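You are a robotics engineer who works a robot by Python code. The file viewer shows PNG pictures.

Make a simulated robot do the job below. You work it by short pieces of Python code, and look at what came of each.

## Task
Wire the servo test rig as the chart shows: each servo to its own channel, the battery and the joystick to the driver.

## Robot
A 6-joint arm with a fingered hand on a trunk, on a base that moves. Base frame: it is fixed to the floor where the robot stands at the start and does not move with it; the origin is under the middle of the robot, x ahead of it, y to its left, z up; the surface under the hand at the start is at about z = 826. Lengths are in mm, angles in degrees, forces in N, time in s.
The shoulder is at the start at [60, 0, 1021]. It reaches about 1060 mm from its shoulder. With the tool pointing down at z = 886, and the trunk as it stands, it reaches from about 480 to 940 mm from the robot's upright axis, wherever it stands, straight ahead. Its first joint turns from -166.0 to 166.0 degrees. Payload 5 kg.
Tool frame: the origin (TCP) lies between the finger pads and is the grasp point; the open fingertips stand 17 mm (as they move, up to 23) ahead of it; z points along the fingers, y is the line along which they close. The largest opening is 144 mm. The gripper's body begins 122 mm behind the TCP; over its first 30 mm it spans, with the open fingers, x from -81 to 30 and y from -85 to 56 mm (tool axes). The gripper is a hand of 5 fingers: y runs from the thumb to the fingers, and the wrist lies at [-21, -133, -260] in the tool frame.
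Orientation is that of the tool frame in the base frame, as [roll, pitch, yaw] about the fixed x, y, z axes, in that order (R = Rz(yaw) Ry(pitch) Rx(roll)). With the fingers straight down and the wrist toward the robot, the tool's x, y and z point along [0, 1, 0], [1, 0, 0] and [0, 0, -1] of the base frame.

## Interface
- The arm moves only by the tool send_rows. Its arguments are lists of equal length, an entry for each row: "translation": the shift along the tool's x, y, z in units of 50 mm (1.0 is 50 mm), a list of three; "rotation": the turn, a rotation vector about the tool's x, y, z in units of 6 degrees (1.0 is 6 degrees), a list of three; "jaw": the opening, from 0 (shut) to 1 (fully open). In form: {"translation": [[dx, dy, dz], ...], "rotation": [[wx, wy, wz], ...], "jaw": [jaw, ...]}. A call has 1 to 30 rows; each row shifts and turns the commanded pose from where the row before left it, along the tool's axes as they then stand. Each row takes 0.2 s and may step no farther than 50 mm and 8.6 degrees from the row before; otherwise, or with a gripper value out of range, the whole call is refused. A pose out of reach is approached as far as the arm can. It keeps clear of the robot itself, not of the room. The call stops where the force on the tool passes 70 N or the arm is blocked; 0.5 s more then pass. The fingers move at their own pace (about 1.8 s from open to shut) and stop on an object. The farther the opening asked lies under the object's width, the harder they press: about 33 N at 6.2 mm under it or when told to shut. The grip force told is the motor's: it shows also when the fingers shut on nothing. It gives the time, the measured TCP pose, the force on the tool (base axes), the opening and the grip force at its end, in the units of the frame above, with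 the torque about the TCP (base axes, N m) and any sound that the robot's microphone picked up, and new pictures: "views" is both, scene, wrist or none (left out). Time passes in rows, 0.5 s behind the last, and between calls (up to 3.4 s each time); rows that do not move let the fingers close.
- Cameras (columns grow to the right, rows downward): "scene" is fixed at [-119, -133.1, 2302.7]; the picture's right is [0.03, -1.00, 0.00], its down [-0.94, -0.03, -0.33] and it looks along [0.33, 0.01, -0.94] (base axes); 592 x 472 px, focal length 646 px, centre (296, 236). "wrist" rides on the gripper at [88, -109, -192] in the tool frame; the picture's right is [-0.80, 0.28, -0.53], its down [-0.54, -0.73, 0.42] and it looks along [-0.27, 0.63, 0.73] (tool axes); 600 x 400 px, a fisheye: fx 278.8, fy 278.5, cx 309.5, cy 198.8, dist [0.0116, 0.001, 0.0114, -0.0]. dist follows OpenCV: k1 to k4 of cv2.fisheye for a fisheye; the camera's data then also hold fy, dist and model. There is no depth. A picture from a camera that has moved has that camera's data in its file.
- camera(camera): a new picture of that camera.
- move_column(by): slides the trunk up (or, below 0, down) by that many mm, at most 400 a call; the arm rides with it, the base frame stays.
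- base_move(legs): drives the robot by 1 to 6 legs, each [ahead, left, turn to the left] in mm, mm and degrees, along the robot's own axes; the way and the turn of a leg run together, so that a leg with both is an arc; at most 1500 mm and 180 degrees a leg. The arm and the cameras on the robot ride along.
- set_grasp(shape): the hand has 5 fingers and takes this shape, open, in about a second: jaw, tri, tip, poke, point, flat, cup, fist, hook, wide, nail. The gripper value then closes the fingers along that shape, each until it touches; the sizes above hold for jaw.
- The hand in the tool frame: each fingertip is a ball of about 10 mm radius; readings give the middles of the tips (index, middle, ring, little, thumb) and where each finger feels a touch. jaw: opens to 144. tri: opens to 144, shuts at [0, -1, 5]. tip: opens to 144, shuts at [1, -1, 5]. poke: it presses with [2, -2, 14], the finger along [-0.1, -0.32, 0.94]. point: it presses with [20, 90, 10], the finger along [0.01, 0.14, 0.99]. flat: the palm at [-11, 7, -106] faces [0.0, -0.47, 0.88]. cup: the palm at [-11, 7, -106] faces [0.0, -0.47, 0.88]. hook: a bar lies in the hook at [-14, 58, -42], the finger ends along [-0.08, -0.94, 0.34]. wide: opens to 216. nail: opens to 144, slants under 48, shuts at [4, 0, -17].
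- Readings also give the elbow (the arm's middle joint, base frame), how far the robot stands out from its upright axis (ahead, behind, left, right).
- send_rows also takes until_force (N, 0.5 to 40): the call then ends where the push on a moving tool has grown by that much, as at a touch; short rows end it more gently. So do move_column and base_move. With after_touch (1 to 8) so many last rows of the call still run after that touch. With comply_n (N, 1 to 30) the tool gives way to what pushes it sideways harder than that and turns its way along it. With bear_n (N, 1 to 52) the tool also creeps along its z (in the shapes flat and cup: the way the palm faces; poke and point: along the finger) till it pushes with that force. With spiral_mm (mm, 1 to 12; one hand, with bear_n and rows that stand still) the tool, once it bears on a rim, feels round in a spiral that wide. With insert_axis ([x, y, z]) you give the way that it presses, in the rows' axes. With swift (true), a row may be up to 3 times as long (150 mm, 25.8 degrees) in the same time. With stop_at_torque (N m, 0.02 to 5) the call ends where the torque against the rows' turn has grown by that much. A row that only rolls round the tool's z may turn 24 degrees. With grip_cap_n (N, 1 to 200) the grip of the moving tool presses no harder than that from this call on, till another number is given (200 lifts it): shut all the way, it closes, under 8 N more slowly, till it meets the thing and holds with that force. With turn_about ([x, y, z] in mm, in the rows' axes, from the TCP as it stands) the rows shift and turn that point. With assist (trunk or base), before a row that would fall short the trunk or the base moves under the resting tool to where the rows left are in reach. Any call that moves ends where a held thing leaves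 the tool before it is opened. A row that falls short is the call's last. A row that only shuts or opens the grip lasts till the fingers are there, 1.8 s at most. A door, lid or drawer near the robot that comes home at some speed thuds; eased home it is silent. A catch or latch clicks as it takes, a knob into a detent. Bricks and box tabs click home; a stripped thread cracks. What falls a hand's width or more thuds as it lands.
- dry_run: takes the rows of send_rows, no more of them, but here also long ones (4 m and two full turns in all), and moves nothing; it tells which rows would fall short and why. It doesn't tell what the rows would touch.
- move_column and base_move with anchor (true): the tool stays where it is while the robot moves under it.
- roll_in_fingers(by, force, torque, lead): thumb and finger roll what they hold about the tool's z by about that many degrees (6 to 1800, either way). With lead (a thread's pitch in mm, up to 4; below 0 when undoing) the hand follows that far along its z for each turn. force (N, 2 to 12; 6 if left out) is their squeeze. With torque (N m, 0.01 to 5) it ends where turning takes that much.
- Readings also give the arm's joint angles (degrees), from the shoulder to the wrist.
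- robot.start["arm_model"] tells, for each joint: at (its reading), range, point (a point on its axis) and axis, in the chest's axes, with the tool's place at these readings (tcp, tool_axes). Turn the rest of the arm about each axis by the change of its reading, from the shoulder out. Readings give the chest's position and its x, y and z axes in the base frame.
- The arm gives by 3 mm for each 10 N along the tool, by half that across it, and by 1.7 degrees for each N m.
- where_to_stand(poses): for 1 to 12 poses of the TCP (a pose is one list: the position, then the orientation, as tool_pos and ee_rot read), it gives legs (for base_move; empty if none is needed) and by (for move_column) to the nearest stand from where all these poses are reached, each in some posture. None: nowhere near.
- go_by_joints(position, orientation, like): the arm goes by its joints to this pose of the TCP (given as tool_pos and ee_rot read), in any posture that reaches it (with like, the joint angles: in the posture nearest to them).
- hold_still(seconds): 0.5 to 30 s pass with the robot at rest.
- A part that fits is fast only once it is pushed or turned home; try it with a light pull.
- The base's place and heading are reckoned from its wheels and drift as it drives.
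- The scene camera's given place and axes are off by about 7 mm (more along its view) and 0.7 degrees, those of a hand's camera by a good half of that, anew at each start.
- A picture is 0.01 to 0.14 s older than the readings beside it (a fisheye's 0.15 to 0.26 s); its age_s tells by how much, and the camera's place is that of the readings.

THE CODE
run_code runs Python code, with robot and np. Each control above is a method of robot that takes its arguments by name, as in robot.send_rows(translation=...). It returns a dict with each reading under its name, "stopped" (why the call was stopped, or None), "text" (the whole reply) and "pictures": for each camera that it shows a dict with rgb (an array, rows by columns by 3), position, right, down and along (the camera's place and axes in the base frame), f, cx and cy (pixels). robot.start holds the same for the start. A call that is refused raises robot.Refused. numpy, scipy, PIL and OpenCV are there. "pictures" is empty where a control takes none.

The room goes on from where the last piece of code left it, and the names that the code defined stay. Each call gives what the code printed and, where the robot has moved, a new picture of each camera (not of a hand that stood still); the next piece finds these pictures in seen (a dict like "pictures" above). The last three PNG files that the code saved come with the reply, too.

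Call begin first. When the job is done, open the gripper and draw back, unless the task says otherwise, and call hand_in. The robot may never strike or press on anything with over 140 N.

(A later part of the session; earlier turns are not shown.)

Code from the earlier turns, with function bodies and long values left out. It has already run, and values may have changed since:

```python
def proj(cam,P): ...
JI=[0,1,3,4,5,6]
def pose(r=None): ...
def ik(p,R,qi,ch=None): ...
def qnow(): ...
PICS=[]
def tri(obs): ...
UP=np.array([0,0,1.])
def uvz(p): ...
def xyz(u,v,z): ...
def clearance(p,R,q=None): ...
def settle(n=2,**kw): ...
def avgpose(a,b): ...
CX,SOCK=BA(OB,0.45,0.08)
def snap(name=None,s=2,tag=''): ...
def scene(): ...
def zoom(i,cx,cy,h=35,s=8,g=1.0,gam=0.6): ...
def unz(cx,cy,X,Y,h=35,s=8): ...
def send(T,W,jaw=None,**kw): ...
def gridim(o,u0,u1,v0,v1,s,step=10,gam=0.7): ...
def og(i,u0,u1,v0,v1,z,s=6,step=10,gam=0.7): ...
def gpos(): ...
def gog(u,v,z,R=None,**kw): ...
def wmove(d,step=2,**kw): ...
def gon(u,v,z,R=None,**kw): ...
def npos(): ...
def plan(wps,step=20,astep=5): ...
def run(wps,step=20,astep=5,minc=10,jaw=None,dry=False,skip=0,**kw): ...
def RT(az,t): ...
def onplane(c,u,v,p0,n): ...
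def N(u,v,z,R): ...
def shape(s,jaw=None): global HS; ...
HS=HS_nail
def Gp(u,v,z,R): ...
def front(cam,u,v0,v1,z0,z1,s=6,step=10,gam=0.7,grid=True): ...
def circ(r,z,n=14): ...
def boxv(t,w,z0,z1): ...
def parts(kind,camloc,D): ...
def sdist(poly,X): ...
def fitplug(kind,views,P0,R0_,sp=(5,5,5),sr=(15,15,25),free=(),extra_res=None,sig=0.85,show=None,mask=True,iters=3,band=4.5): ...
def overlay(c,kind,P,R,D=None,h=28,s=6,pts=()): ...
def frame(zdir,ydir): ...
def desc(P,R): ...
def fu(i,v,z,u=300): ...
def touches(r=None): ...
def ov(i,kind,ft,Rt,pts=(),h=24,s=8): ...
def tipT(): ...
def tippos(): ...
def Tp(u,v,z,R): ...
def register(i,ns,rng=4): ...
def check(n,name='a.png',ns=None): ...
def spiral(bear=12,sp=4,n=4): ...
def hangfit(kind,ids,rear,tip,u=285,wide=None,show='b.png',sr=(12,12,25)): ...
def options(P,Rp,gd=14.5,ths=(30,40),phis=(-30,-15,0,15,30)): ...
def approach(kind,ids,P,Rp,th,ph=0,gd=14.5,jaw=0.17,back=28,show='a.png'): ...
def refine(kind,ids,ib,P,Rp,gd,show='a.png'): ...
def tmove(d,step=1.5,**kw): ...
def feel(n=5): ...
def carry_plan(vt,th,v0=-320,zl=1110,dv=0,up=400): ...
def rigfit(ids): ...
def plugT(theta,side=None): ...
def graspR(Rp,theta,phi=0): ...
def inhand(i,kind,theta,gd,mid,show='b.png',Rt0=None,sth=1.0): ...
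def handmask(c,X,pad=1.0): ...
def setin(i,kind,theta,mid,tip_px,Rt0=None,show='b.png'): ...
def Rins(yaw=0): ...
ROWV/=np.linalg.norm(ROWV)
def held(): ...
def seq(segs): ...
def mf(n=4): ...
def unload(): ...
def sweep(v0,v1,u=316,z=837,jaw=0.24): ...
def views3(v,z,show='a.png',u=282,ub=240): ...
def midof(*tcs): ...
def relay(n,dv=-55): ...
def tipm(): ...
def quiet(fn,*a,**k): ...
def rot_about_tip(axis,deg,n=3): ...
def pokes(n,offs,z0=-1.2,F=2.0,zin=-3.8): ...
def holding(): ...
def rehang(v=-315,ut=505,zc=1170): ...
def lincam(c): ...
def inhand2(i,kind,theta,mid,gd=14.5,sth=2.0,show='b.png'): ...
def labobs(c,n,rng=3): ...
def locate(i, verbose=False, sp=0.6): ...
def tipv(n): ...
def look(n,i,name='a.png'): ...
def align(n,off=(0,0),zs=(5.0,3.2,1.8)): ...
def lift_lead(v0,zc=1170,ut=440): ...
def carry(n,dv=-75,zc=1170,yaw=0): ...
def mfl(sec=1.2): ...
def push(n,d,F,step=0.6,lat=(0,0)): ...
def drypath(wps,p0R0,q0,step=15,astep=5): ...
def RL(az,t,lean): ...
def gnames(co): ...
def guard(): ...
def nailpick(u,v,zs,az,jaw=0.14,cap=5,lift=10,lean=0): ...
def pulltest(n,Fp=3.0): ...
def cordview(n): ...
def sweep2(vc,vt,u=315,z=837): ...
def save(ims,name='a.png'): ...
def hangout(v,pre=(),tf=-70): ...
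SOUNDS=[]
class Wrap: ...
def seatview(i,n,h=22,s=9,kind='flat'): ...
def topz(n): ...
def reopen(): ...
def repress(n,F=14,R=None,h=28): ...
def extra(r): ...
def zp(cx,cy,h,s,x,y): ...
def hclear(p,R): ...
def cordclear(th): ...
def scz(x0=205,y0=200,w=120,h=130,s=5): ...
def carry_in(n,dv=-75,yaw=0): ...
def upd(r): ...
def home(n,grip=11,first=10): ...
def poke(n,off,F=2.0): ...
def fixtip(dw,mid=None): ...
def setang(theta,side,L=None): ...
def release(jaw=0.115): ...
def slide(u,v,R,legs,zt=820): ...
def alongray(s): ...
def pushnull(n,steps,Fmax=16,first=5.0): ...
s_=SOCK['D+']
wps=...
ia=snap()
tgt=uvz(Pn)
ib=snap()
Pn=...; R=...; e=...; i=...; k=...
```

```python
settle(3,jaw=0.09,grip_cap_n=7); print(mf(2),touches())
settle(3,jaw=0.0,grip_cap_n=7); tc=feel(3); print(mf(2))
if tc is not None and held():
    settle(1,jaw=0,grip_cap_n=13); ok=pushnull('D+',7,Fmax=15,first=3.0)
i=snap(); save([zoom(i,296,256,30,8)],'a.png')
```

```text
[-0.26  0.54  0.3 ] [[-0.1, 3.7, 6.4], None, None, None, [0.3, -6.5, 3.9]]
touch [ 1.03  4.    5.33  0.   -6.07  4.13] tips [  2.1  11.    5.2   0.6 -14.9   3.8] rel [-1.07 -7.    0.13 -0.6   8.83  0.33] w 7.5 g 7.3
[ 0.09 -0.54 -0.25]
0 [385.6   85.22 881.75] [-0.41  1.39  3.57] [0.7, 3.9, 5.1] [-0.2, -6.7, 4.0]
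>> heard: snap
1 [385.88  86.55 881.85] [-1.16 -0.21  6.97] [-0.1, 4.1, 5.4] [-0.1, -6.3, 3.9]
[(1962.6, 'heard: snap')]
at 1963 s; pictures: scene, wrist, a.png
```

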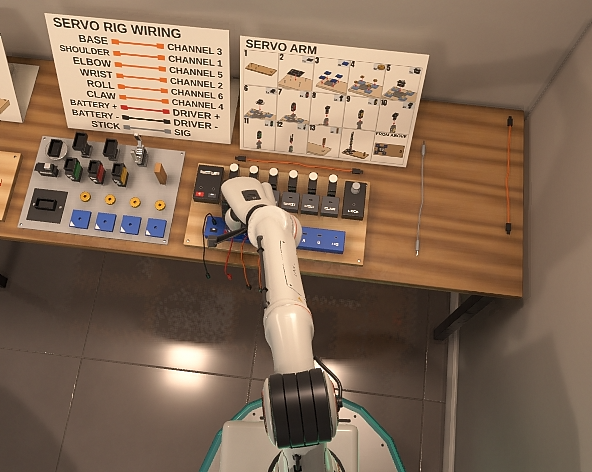

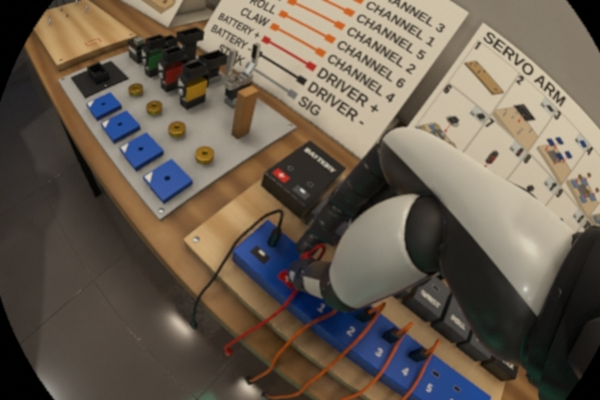

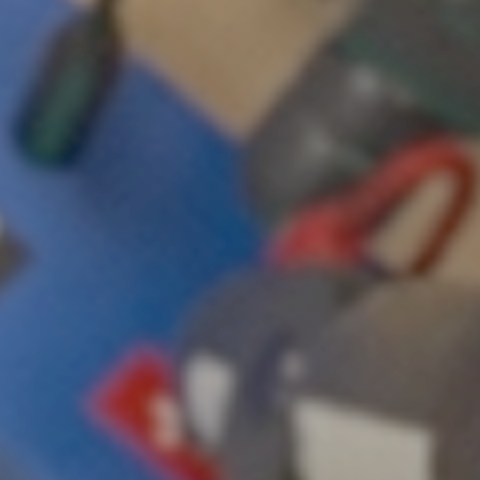

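```python
unload(); settle(5,jaw=0.22); r=wmove([0,0,50],step=3,until_force=2.5); print(r['stopped'],mf(2)); wmove([0,0,25],step=8)
wps=[Gp(360,40,980,RT(135,8)),Gp(340,-150,980,RT(150,-5)),Gp(390,-380,940,RT(130,-12)),Gp(480,-540,890,RT(112,-26))]
run(wps,dry=True); run(wps,minc=15,step=25,jaw=0.0,grip_cap_n=5); settle(3); i=snap()
save([og(i,430,540,-640,-540,824,6)],'a.png'); print(qnow().round(),SOUNDS[-2:])
for az,t in ((108,-26),(110,-32),(112,-38),(115,-42)):
    p,R=Gp(481,-599,833,RT(az,t)); q,e=ik(p,R,qnow()); cl=clearance(p,R,q); print(az,t,q[JI].round(),round(e),cl['rwall'],cl['table'])
```

```text
None [0.26 0.07 0.27]
39 E 0.0 dq 6.0 {'table': (60, 1, 38), 'rwall': (72, 15, 38), 'bwall': (285, 12, 38), 'chart': (201, 10, 33), 'rig': (91, 0, 0), 'kit': (125, 0, 0)}
[[ -10.    7.  111. -138.  -34.  164.]
 [  -3.    7.  107. -127.  -53.  138.]
 [   9.    3.  111. -123.  -61.  117.]
 [  22.    3.  111. -121.  -66.  102.]
 [  33.    9.  108. -121.  -61.   96.]
 [  39.   16.  101. -122.  -52.   91.]
 [  40.   26.   94. -126.  -36.   87.]] [  40.   30.   90. -127.  -30.   87.]
[  40.   29.    0.   90. -128.  -30.   88.] [(1915.6, 'heard: snap'), (1962.6, 'heard: snap')]
108 -26 [  44.   38.   85. -123.  -27.   81.] 0 (12, 14) (3, 1)
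110 -32 [  43.   36.   90. -112.  -21.   62.] 0 (21, 1) (3, 1)
112 -38 [ 42.  35.  95. -89. -17.  33.] 0 (21, 1) (3, 1)
115 -42 [ 43.  35.  97. -73. -19.  13.] 0 (20, 1) (3, 1)
at 1984 s; pictures: scene, wrist, a.png
```

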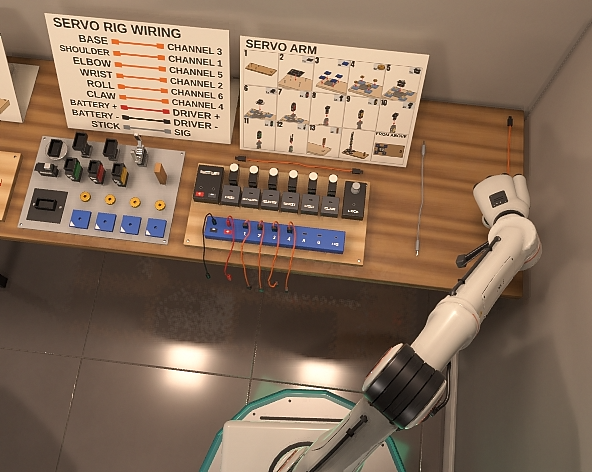

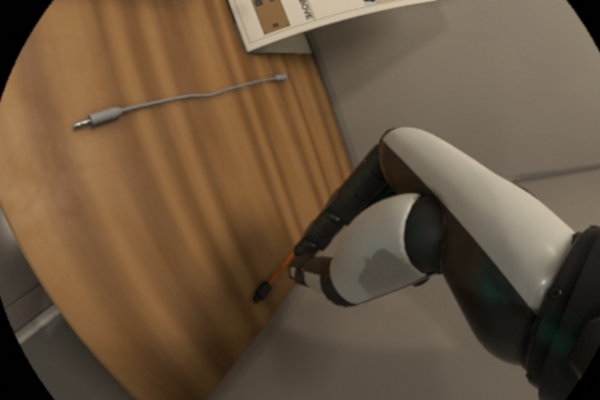

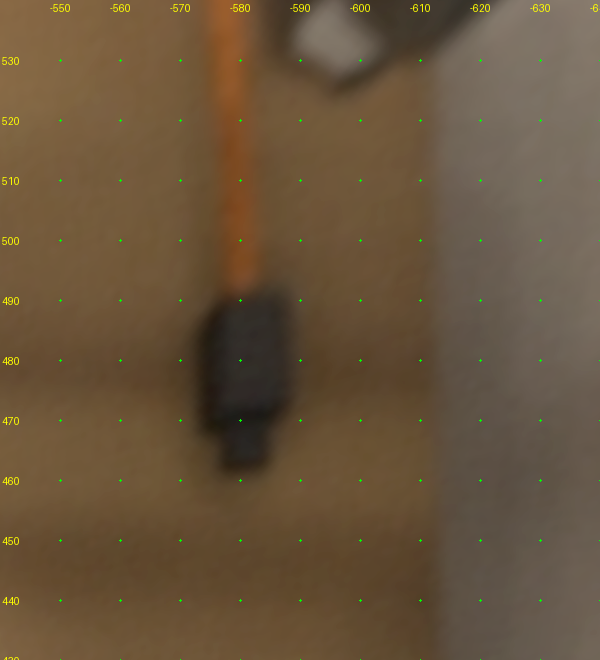

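```python
slide(480,-599.5,RT(110,-31),[(2,50,0),(12,45,0),(18,35,0)])
```

```text
>> stopped in row 15: force
[ 478.36 -599.11  834.24] [ 0.09 -0.02  1.52]
[ 480.56 -550.3   834.24] [-0.06 -0.08  0.42]
[ 492.85 -504.27  833.34] [-0.03 -0.31  0.55]
[ 510.08 -469.13  834.34] [-0.08 -0.39 -0.1 ]
at 2001 s; pictures: scene, wrist, a.png
```

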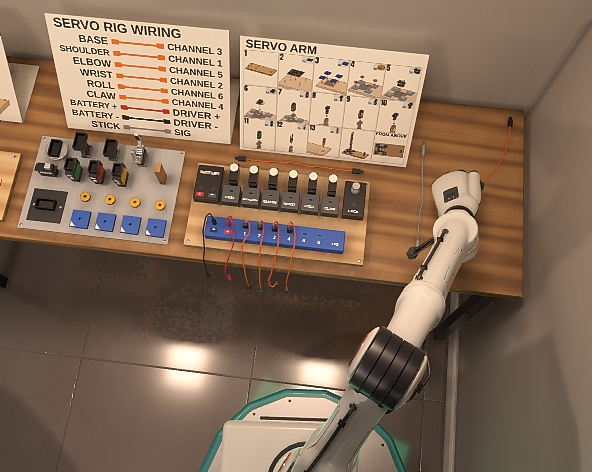

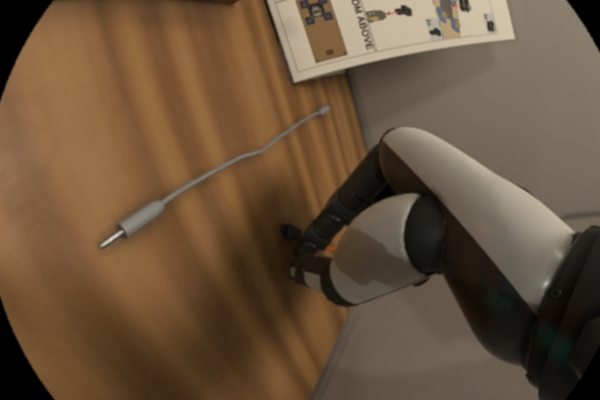

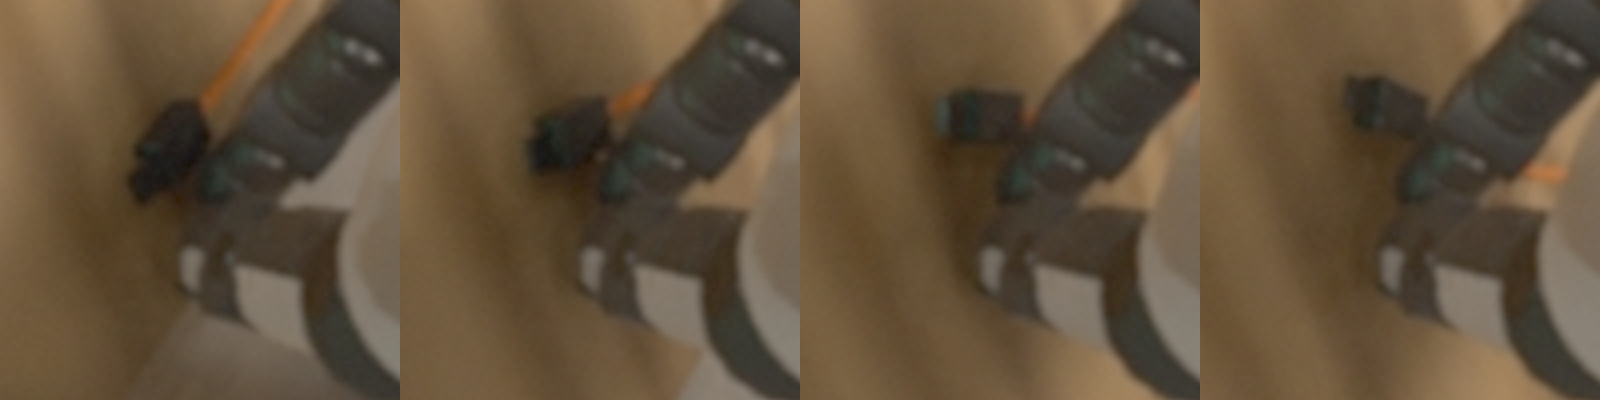

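```python
wmove([-5,-4,6],step=4); wmove([0,0,55],step=10)
shape('nail',0.15); run([N(540,-465,885,RT(115,0))],minc=10); settle(3); i=snap()
save([og(i,490,580,-500,-400,824,6)],'a.png')
```

```text
at 2010 s; pictures: scene, wrist, a.png
```

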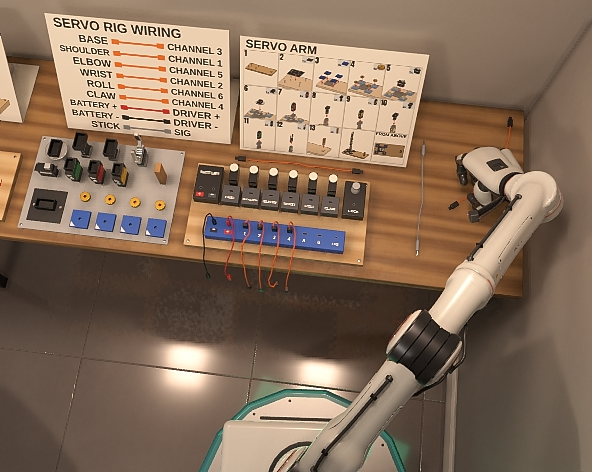

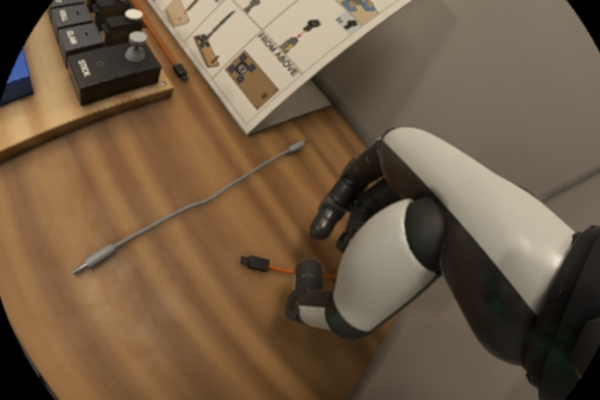

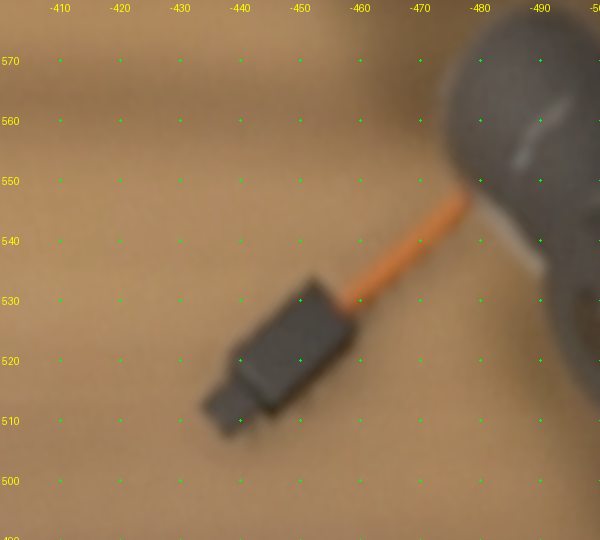

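```python
print(clearance(*N(522,-449,830,RL(132,0,1.5))))
nailpick(522,-449,820,132,jaw=0.15,lift=6,lean=1.5)
```

```text
{'table': (-1, 0), 'rwall': (25, 18), 'bwall': (219, 14), 'chart': (81, 3), 'rig': (152, 3), 'kit': (592, 3)}
  >> stopped in row 11: force
down [ 520.63 -448.11  831.83]
touch [[-0.6, 5.2, -7.9], None, None, None, [-0.6, -6.7, -7.8]] w 6.3 g 5.1
at 2020 s; pictures: scene, wrist, a.png
```

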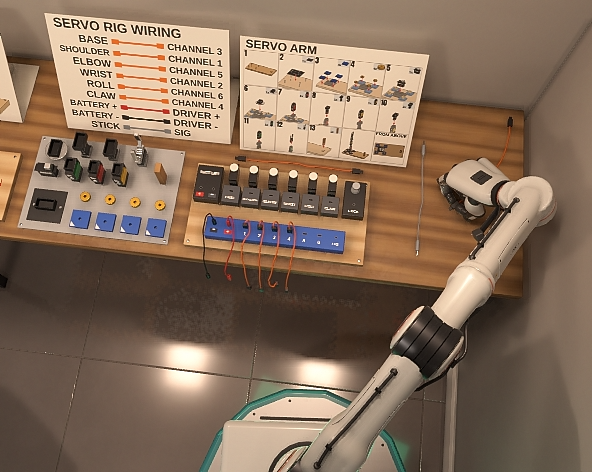

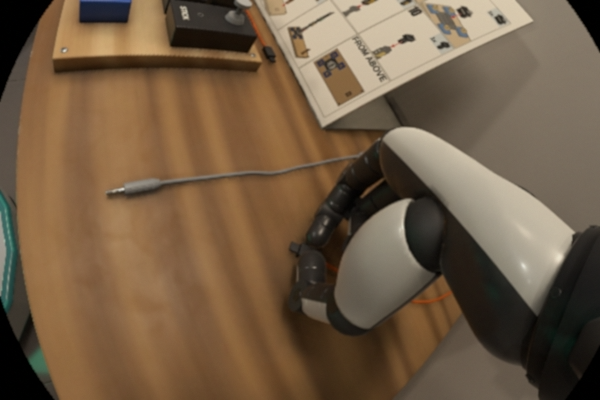

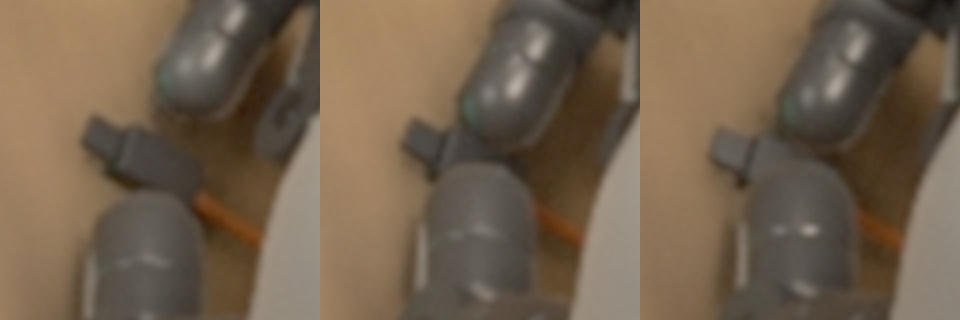

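```python
ia=hangout(-398,pre=[N(485,-415,840,RT(145,0)),N(445,-401,840,RT(168,0)),N(400,-399,840,RT(180,0))],tf=-62); ids=views3(-398,778); print(ids); guard()
```

```text
[[-0.4, 5.1, -7.5], None, None, None, [-2.4, -6.7, -7.3]]
[456, 457, 458]
at 2046 s; pictures: scene, wrist, a.png
```

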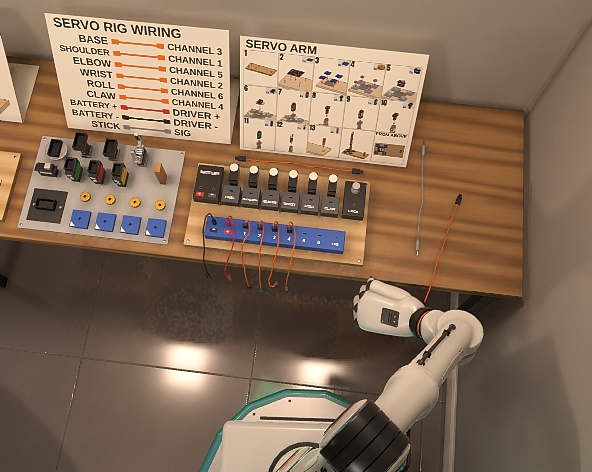

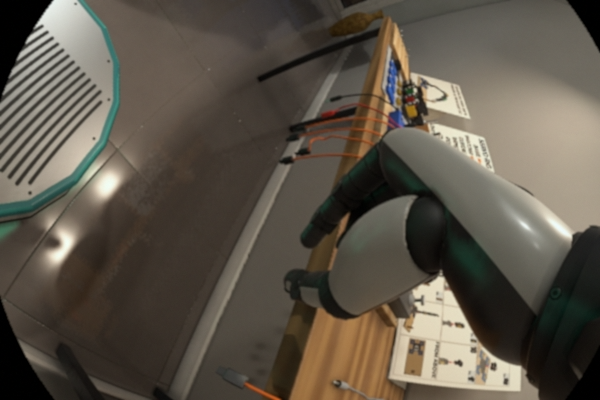

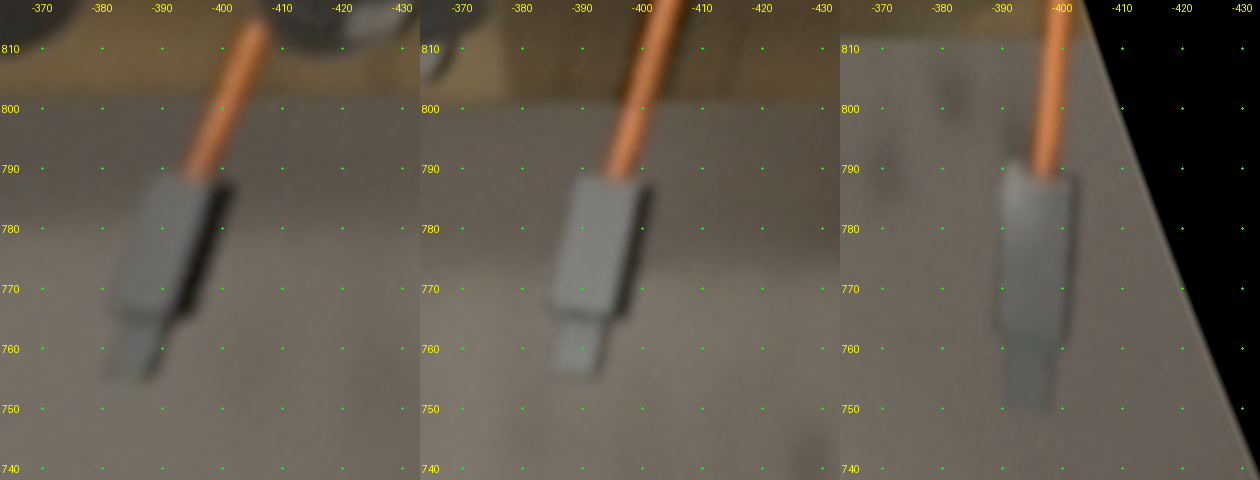

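```python
P,Rp=hangfit('flat',ids,[(-395.8,788),(-396,788),(-397,788.5)],[(-384.5,755),(-389,755.5),(-394,749.5)],u=282)
options(P,Rp,ths=(42,46),phis=(-7,-2))
```

```text
rear [ 280.81 -396.62  788.87] [0.2, 0.4, 0.7] tip [ 266.52 -393.68  765.31] [0.1, 0.2, 0.4] len 27.708900049416584
front [ 271.56 -394.26  772.36] axis [-0.46  0.12 -0.88] wide [ 0.27  0.96 -0.01] err 5.8
42 -7 z [ 0.25  0.08 -0.96] q [  52.   31.  106. -110.  -83.   49.] e 0 0 (8, 10) (25, 18)
42 -2 z [ 0.24  0.02 -0.97] q [  51.   29.  109. -110.  -77.   49.] e 0 0 (5, 10) (41, 18)
46 -7 z [ 0.32  0.07 -0.95] q [  53.   30.  108. -107.  -81.   43.] e 0 0 (11, 10) (28, 18)
46 -2 z [ 0.31  0.   -0.95] q [  53.   27.  112. -108.  -75.   42.] e 0 0 (7, 10) (45, 18)
at 2046 s; pictures: b.png
```

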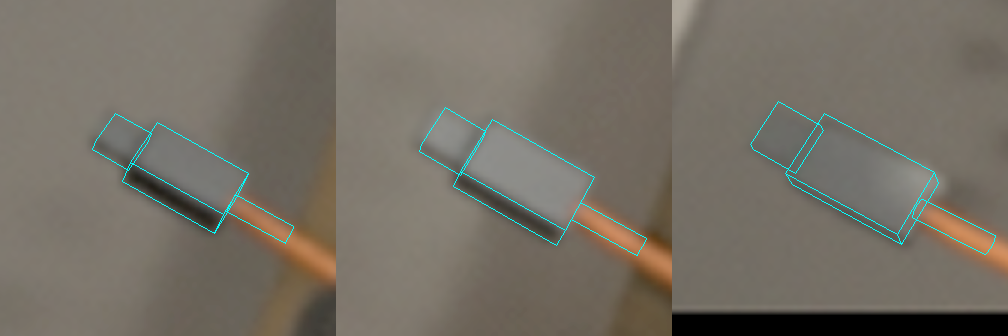

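```python
run([Gp(235,-380,850,RT(180,-22))],minc=5)
P,Rp,ft,Rt,off=approach('flat',ids,P,Rp,44,-7,jaw=0.18); print(mf(3),touches())
if np.abs(off).max()<2.2:
    tmove(off*0.5); settle(2); settle(3,jaw=0,grip_cap_n=7); tc=feel()
    if held():
        v0=-392; th=np.degrees(np.arctan2(Rt[0,2],Rt[2,2]))
        ok=seq([([Gp(268,-395,815,RT(180,-24)),Gp(275,v0,880,RT(180,-38))],dict(step=10,astep=3,minc=3))]); settle(2); tc2=feel(); i=snap()
        inhand2(i,'flat',th,midof(tc,tc2))
```

```text
front [ 270.74 -394.46  772.38] axis [-0.52  0.1  -0.85] wide [ 0.27  0.96 -0.05] err 5.4
grip point off [0.61 0.26 0.37] axis [ 0.75 -0.14  0.65] wide [0.01 0.98 0.2 ] err 4.1
[ 0.13  0.15 -0.05] None
touch [ 0.7   4.98  4.88  0.8  -6.92  5.16] tips [  2.5  13.4   5.   -0.3 -16.4   3.8] rel [-1.8  -8.42 -0.12  1.1   9.48  1.36] w 7.8 g 6.9
touch [ 0.82  5.82  5.08  1.04 -5.96  5.  ] tips [  0.4   13.3    6.     0.5  -13.9    4.04] rel [ 0.42 -7.48 -0.92  0.54  7.94  0.96] w 9.4 g 6.9
in hand: theta 49.9 side -6.9 gd 15.4 wide [0.06 0.99 0.11] tip [18.85 -2.68 19.16] err 14.5
at 2064 s; pictures: scene, wrist, a.png, b.png
```

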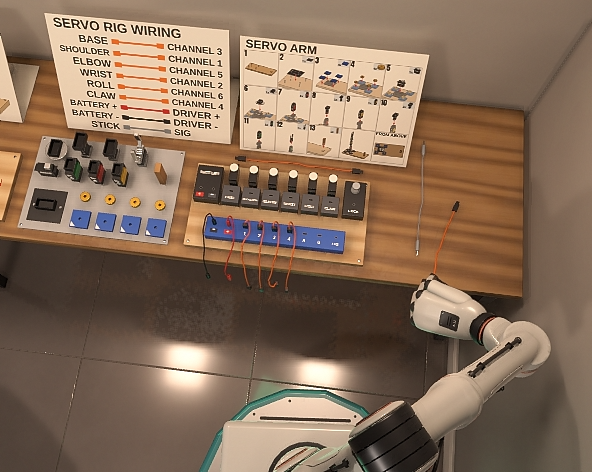

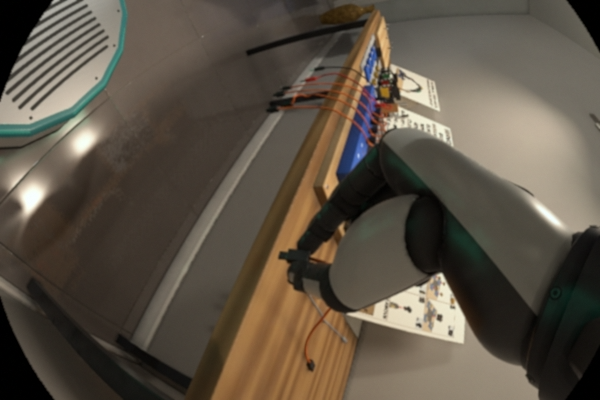

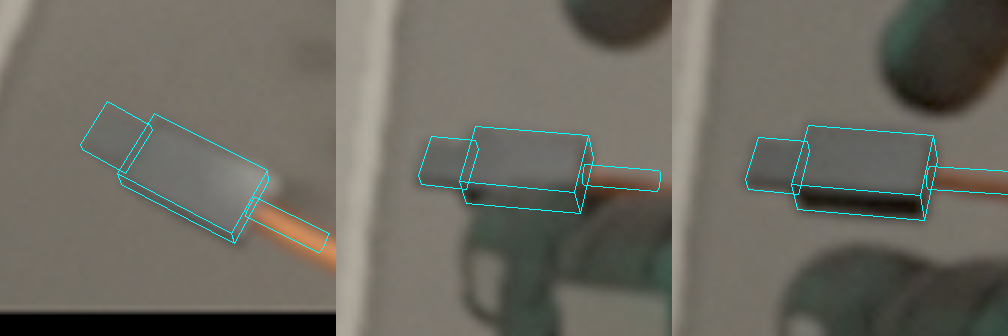

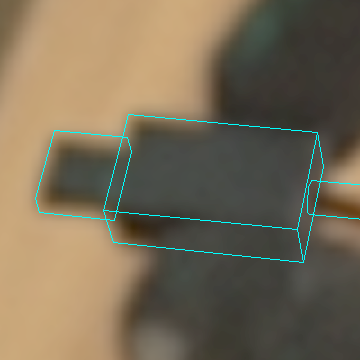

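```python
inhand2(i,'flat',th,midof(tc2),show=None)
def rayw():
    c=PICS[-1]; p,R=c['pose']; d=(p+R@tipT())-c['position']; return uvz(d/np.linalg.norm(d))
def findslot(n,ref=(5.0,0),drop=0.95):
    t,i,k=tipv(n); quiet(wmove,[ref[0]-t[0],ref[1]-t[1],min(4-t[2],0)],step=1.5); settle(1)
    t,f,i=poke(n,ref); zr=t[2]+0.15*f[2]; d=rayw(); s=np.clip((zr-0.65)/(-d[2]),-5,4); off=-d[:2]*s; print('ray',d,'offset',off)
    for ds in (0,-1.4,1.4,-2.8,2.8):
        t,f,i=poke(n,off+d[:2]*ds); z=t[2]+0.15*f[2]
        if z<zr-drop: look(n,i); return True
        if not held(): break
    look(n,i); return False
ok=lift_lead(v0,1170,440); print(ok,gpos())
if ok: ok=carry('5'); print(ok,touches())
if ok: print(findslot('5'))
```

```text
in hand: theta 49.5 side -7.3 gd 15.5 wide [0.07 0.99 0.12] tip [18.73 -2.54 19.46] err 14.3
True [ 436.59 -391.01 1171.96]
True [[1.2, 4.9, 4.7], None, None, None, [0.0, -6.5, 5.0]]
poke (5.0, 0) -> [ 5.24 -0.5   0.27] 7 F [-0.01 -0.02  0.22] z0 0.30 
ray [ 0.81  0.52 -0.28] offset [0.99 0.64]
poke [0.99 0.64] -> [ 1.94  0.7  -1.38] 5 F [-0.26 -0.46  2.13] z0 -1.06 
True
at 2096 s; pictures: scene, wrist, a.png
```

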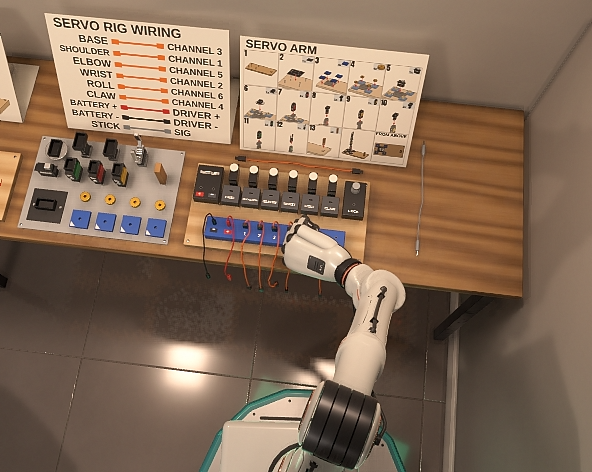

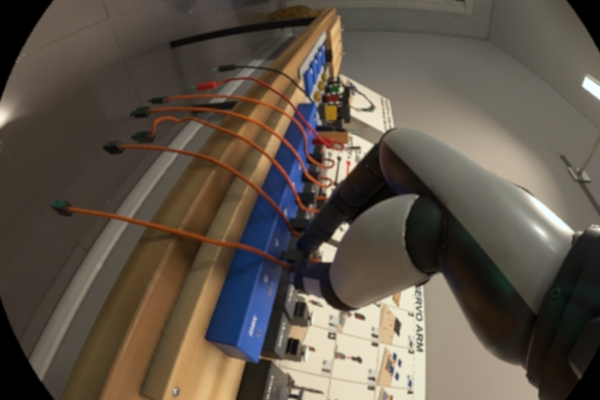

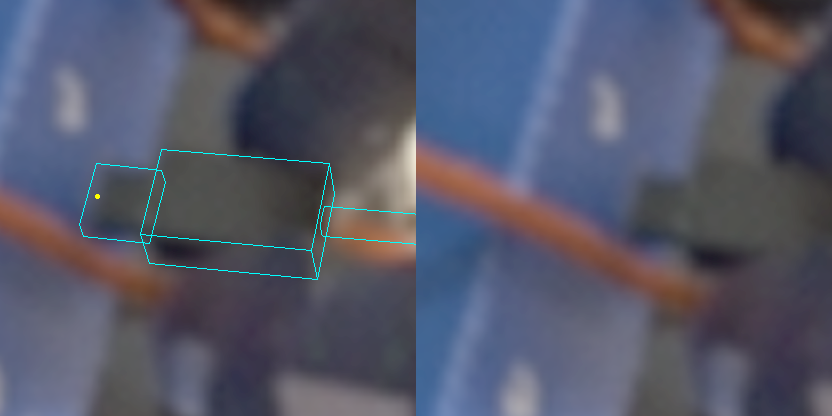

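```python
def home2(n,lat=(0,0),grip=11,steps=8,rel=True):
    if np.linalg.norm(lat)>0.3: quiet(wmove,[lat[0],lat[1],-0.8],step=0.6)
    settle(1,jaw=0,grip_cap_n=grip); ok=pushnull(n,steps,Fmax=13.5,first=6.0); i=snap(); look(n,i)
    if ok and rel:
        release(); i=snap(); save([zoom(i,*np.round(proj(PICS[i],xyz(*SOCK[n])+[0,0,8])).astype(int),40,6)],'b.png'); print(SOUNDS[-2:])
    return ok
print(home2('5',(-1.4,-0.3)))
```

```text
0 [387.94 -94.4  883.1 ] [0.04 0.26 7.05] [0.1, 6.0, 5.1] [-0.5, -5.6, 4.4]
1 [387.55 -93.43 880.7 ] [-0.37  0.73 10.11] [0.6, 5.7, 4.9] [-1.3, -6.1, 5.4]
2 [387.89 -93.8  880.2 ] [-0.69  1.82 10.1 ] [-0.2, 5.6, 5.4] [-1.6, -5.2, 4.8]
3 [387.14 -94.37 878.71] [-0.4   1.47  9.7 ] [-0.9, 7.1, 5.1] [-2.1, -5.0, 4.6]
4 [388.02 -94.   878.02] [-1.26  0.79 11.83] [-0.7, 6.8, 4.2] [-2.7, -5.6, 4.4]
5 [386.69 -93.72 876.42] [-2.01 -0.15 13.73] [-0.1, 7.0, 5.2] [-3.2, -5.4, 5.1]
[]
False
at 2106 s; pictures: scene, wrist, a.png
```

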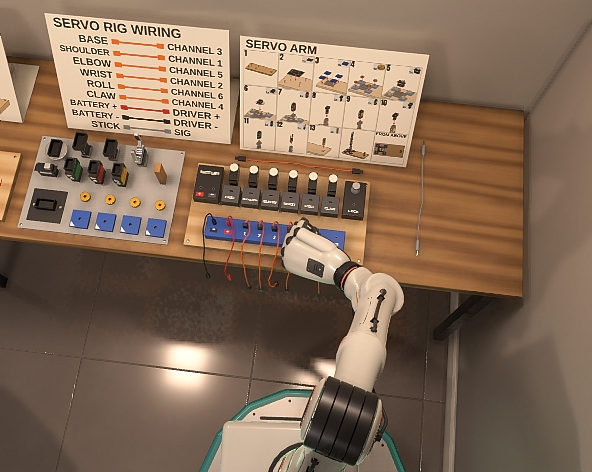

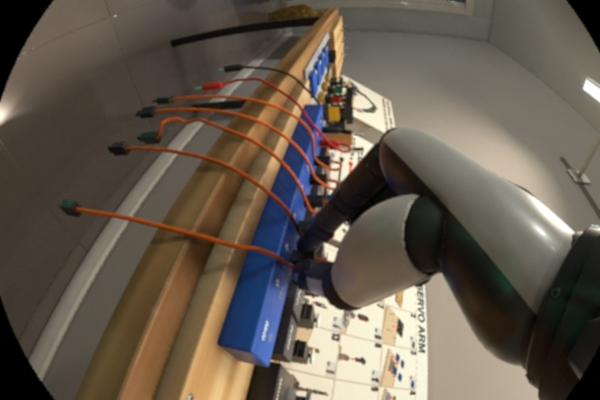

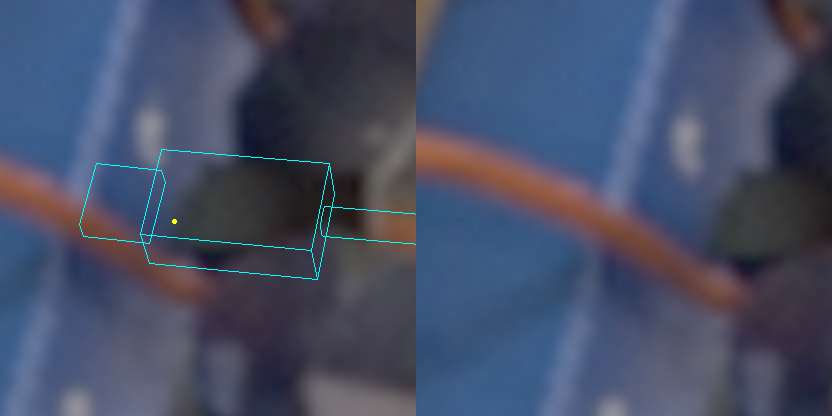

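```python
def regrip(z,grip=12,du=0,dv=0,jaw=0.115):
    unload(); settle(4,jaw=jaw); ia=snap(); g=gpos(); quiet(wmove,[du,dv,z-g[2]],step=1,until_force=3); settle(3,jaw=0,grip_cap_n=grip); tc=feel(3); print(gpos(),mf(3)); return ia
ia=regrip(881.0); ok=pushnull('5',7,Fmax=14,first=5.5); i=snap(); save([zoom(k,292,256,24,8) for k in (ia,i)],'a.png')
```

```text
touch [ 0.9   3.83  5.93  0.73 -7.87  5.37] tips [  2.2  10.6   6.8   0.5 -16.3   3.7] rel [-1.3  -6.77 -0.87  0.23  8.43  1.67] w 4.6 g 11.8
[386.91 -93.19 880.28] [0.05 0.38 0.69]
0 [386.58 -92.72 878.2 ] [-1.54  0.55  8.48] [1.1, 3.7, 5.1] [-0.4, -8.0, 5.3]
>> heard: snap
1 [387.27 -94.76 877.6 ] [-1.1   0.05  8.02] [1.5, 3.9, 6.4] [-0.1, -7.2, 4.9]
[(2120.8, 'heard: snap')]
at 2122 s; pictures: scene, wrist, a.png
```

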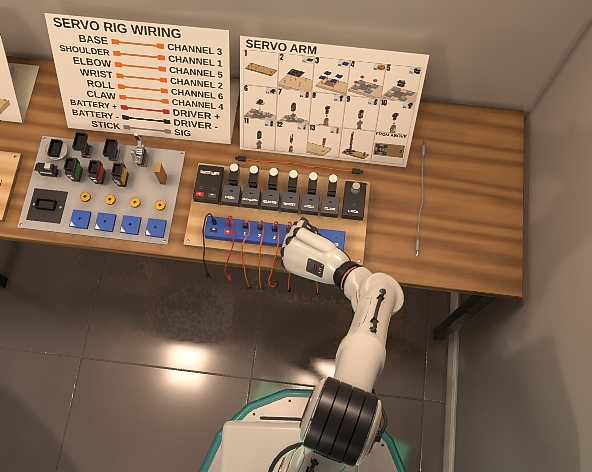

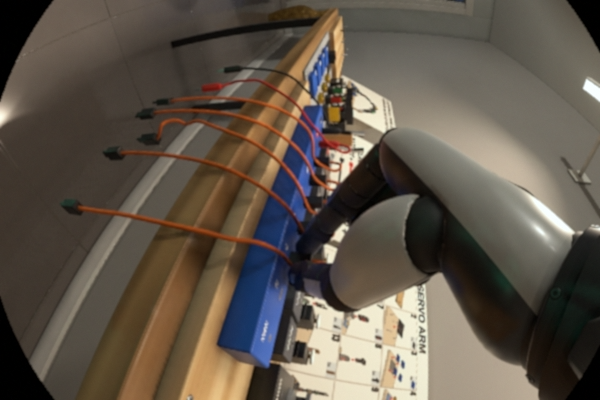

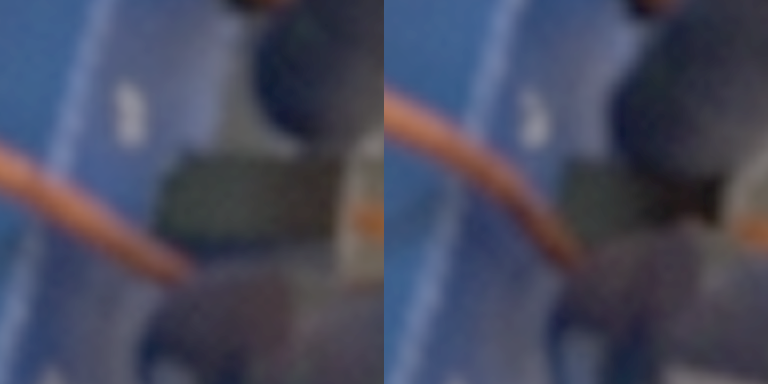

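```python
print(release()); i=cordview('5'); print(SOUNDS[-2:])
```

```text
True
[(1962.6, 'heard: snap'), (2120.8, 'heard: snap')]
at 2132 s; pictures: scene, wrist, a.png
```

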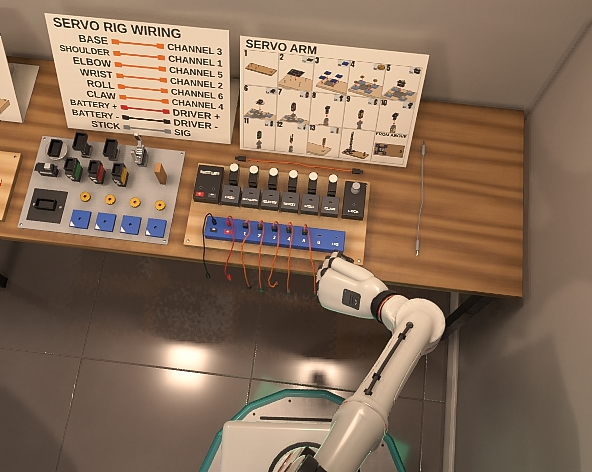

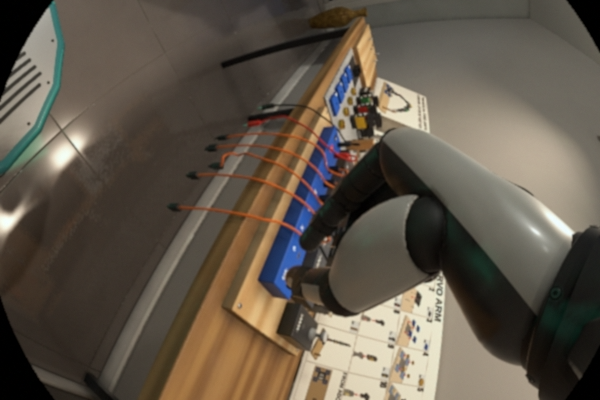

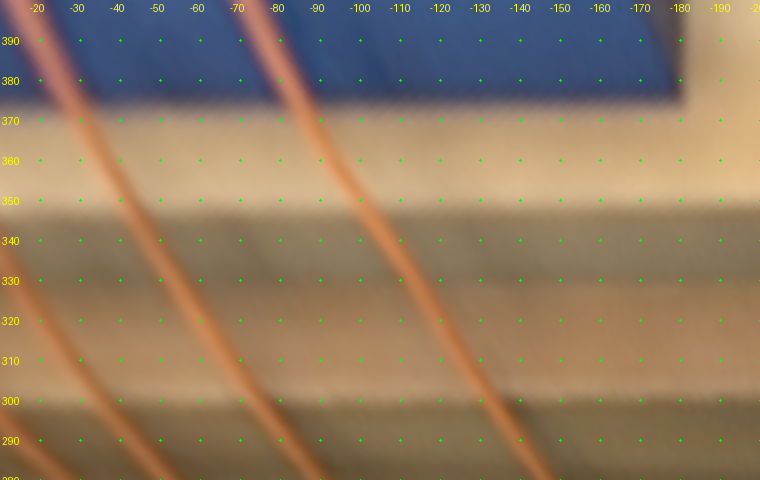

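```python
sweep2(-127,-99)
run([Gp(330,-200,940,RT(180,-22)),Gp(500,-290,960,RT(175,-12))],minc=15,step=25,jaw=0.0,grip_cap_n=5); settle(3); i1=snap()
run([Gp(570,-300,930,RT(165,-12))],minc=15); settle(3); i2=snap()
save([og(i1,480,660,-380,-150,824,3),og(i2,480,660,-380,-150,824,3)],'a.png')
```

```text
at 2149 s; pictures: scene, wrist, b.png, a.png
```

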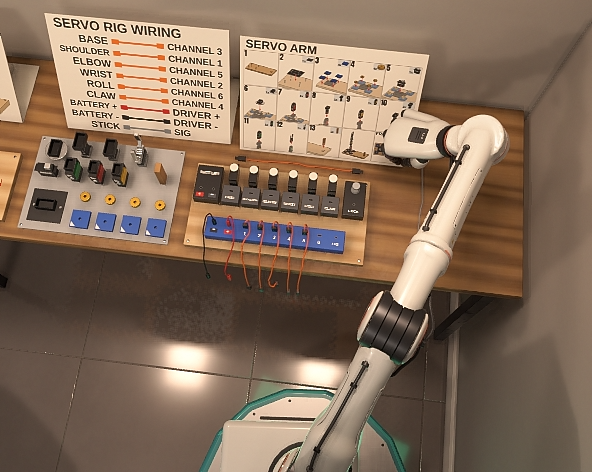

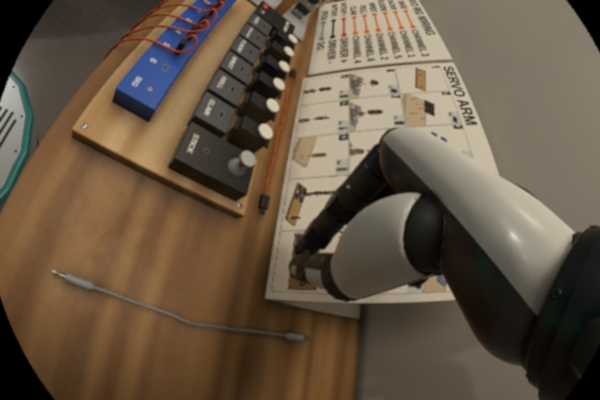

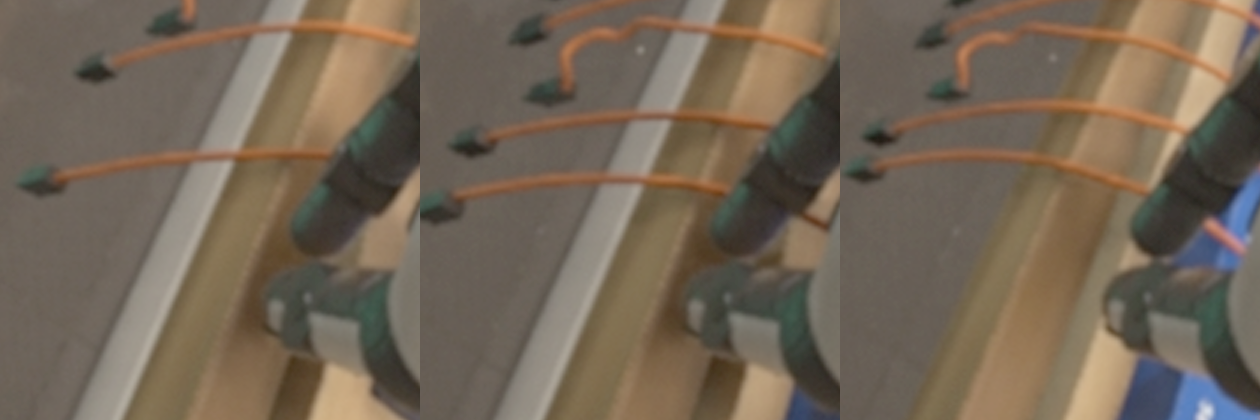

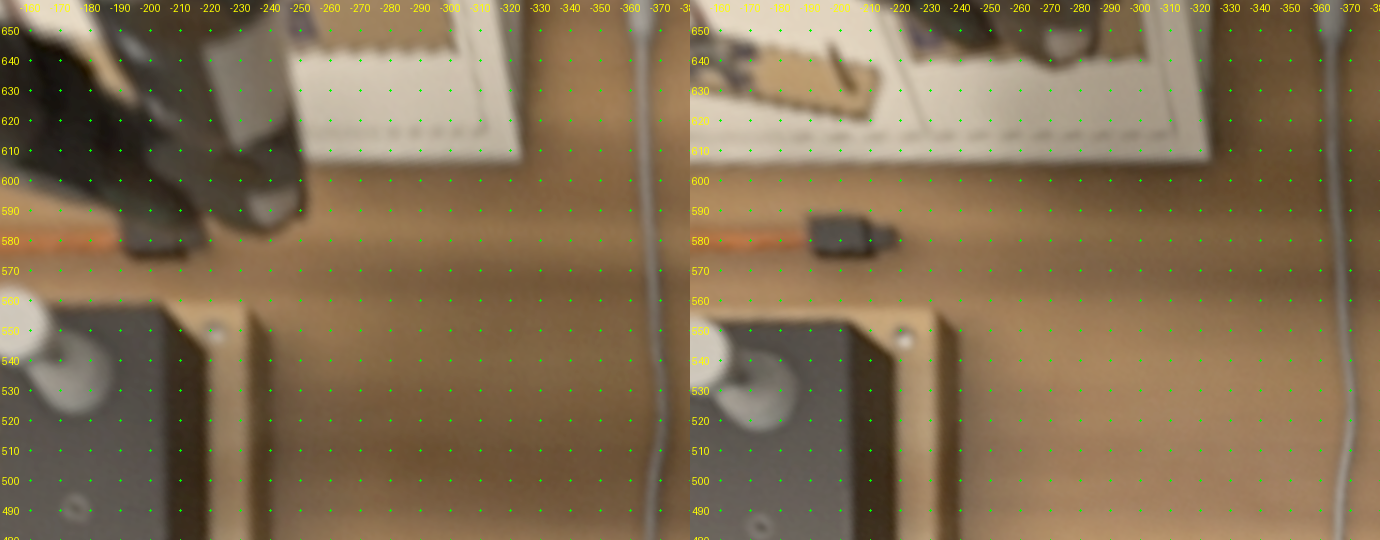

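```python
save([zoom(i1,250,170,90,4),zoom(i2,250,150,90,4)],'a.png')
```

```text
at 2149 s; pictures: a.png
```

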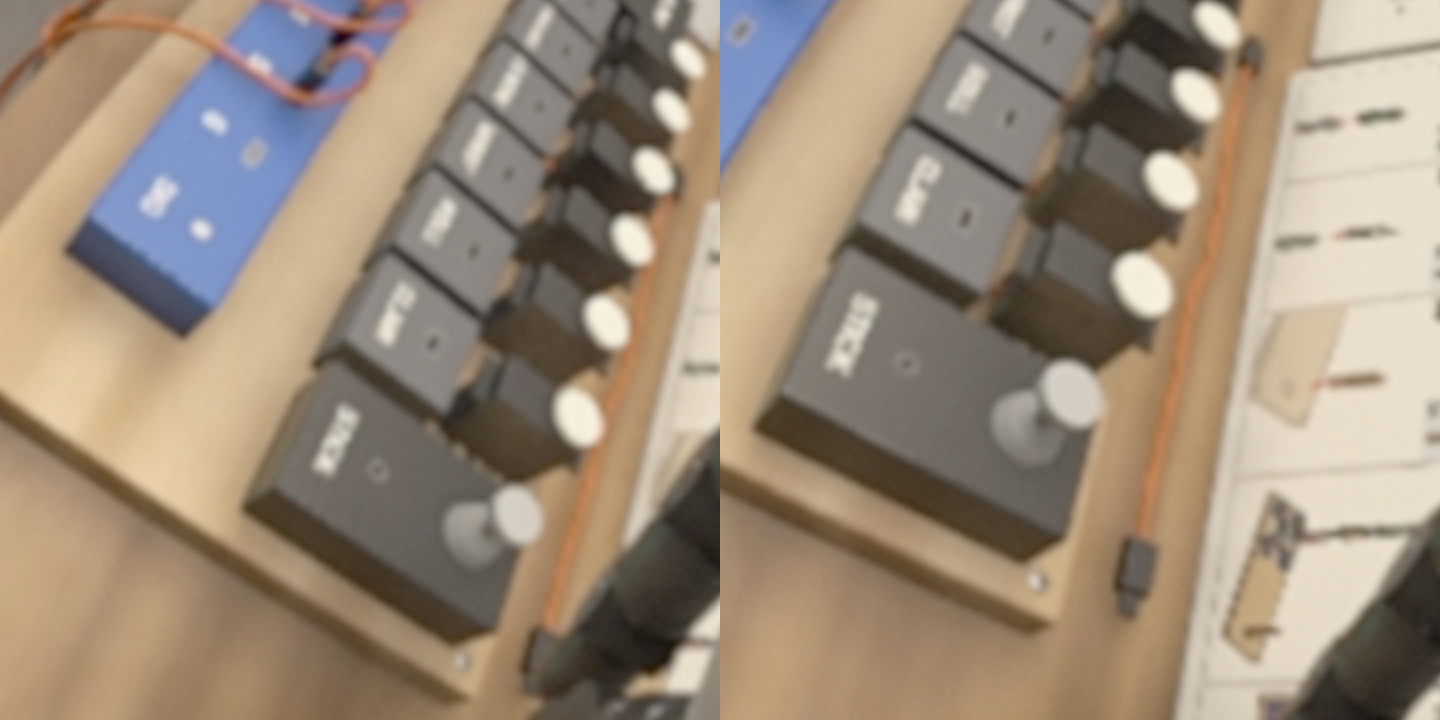

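```python
for nm,a,b in (('knob',(517,515),(1070-720,393)),('hornCLAW',(578,417),(1142-720,285)),('hornROLL',(606,322),(1171-720,181)),('stickback',(497,628),(1063-720,537)),('plug',(543,662),(1136-720,565))):
    X,e=tri([(PICS[i1],*zp(250,170,90,4,*a)),(PICS[i2],*zp(250,150,90,4,*b))]); print(nm,uvz(X),e)
def obst(p,R):
    Q=uvz(HS[:,:3]@R.T+p); rad=HS[:,3]; out={}
    def box(lo,hi):
        d=np.maximum(np.maximum(np.array(lo)-Q,Q-np.array(hi)),0); d=np.linalg.norm(d,axis=1)-rad; return (round(d.min()),int(d.argmin()))
    out['knob']=box((505,-212,860),(530,-190,897)); out['servos']=box((495,-160,820),(545,110,885)); out['box']=box((440,-228,820),(540,-172,864)); out['board']=box((333,-240,800),(552,190,838))
    a=np.array([607,820.]); b=np.array([775,1075.]); t=np.clip(((Q[:,[0,2]]-a)@(b-a))/((b-a)@(b-a)),0,1)
    d=np.hypot(np.linalg.norm(Q[:,[0,2]]-a-t[:,None]*(b-a),axis=1),np.maximum(-323-Q[:,1],0))-rad; out['chart']=(round(d.min()),int(d.argmin()))
    return out
for az,t in ((180,0),(180,-8),(180,-15),(165,-10)):
    for v in (-174,-230): print(az,t,v,obst(*Gp(581,v,835,RT(az,t))))
```

```text
knob [ 511.05 -205.1   891.71] [0.2, 0.2]
hornCLAW [ 528.25 -147.24  881.36] [0.1, 0.1]
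hornROLL [528.27 -98.54 880.5 ] [0.3, 0.3]
stickback [ 531.46 -228.74  867.32] [0.4, 0.4]
plug [ 562.13 -220.34  854.71] [1.0, 1.2]
180 0 -174 {'knob': (34, 6), 'servos': (20, 3), 'box': (31, 1), 'board': (19, 1), 'chart': (5, 14)}
180 0 -230 {'knob': (35, 3), 'servos': (30, 3), 'box': (29, 2), 'board': (20, 1), 'chart': (5, 14)}
180 -8 -174 {'knob': (23, 6), 'servos': (12, 3), 'box': (26, 5), 'board': (18, 1), 'chart': (19, 14)}
180 -8 -230 {'knob': (27, 3), 'servos': (24, 3), 'box': (26, 2), 'board': (19, 2), 'chart': (19, 14)}
180 -15 -174 {'knob': (14, 6), 'servos': (6, 3), 'box': (23, 5), 'board': (17, 2), 'chart': (20, 1)}
180 -15 -230 {'knob': (20, 4), 'servos': (20, 3), 'box': (20, 3), 'board': (17, 2), 'chart': (20, 1)}
165 -10 -174 {'knob': (10, 6), 'servos': (22, 3), 'box': (17, 5), 'board': (14, 1), 'chart': (15, 12)}
165 -10 -230 {'knob': (35, 4), 'servos': (30, 3), 'box': (30, 1), 'board': (15, 1), 'chart': (15, 12)}
at 2149 s; pictures: none, as the robot has not moved
```

```python
R=RT(180,-7)
for w in (Gp(575,-200,935,R),Gp(580,-157,900,R),Gp(581,-157,850,R)): print(obst(*w))
run([Gp(565,-240,945,R),Gp(575,-160,935,R),Gp(581,-157,880,R),Gp(581,-157,852,R)],minc=-5,step=14,until_force=4); settle(2)
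e=np.array([581,-157,0])-gpos(); e[2]=0; wmove(e*0.8); settle(1)
wmove([0,0,-24],step=1.2,until_force=1.5); print(gpos(),mf(3),touches()); ia=snap()
save([zoom(ia,290,275,50,6)],'a.png')
```

```text
{'knob': (49, 1), 'servos': (54, 0), 'box': (70, 1), 'board': (90, 1), 'chart': (77, 14)}
{'knob': (42, 1), 'servos': (29, 0), 'box': (44, 1), 'board': (58, 1), 'chart': (53, 14)}
{'knob': (31, 6), 'servos': (20, 3), 'box': (30, 5), 'board': (21, 1), 'chart': (25, 14)}
  >> stopped in row 16: force
[ 583.03 -155.35  834.07] [-0.1   0.1   0.53] None
at 2167 s; pictures: scene, wrist, a.png
```

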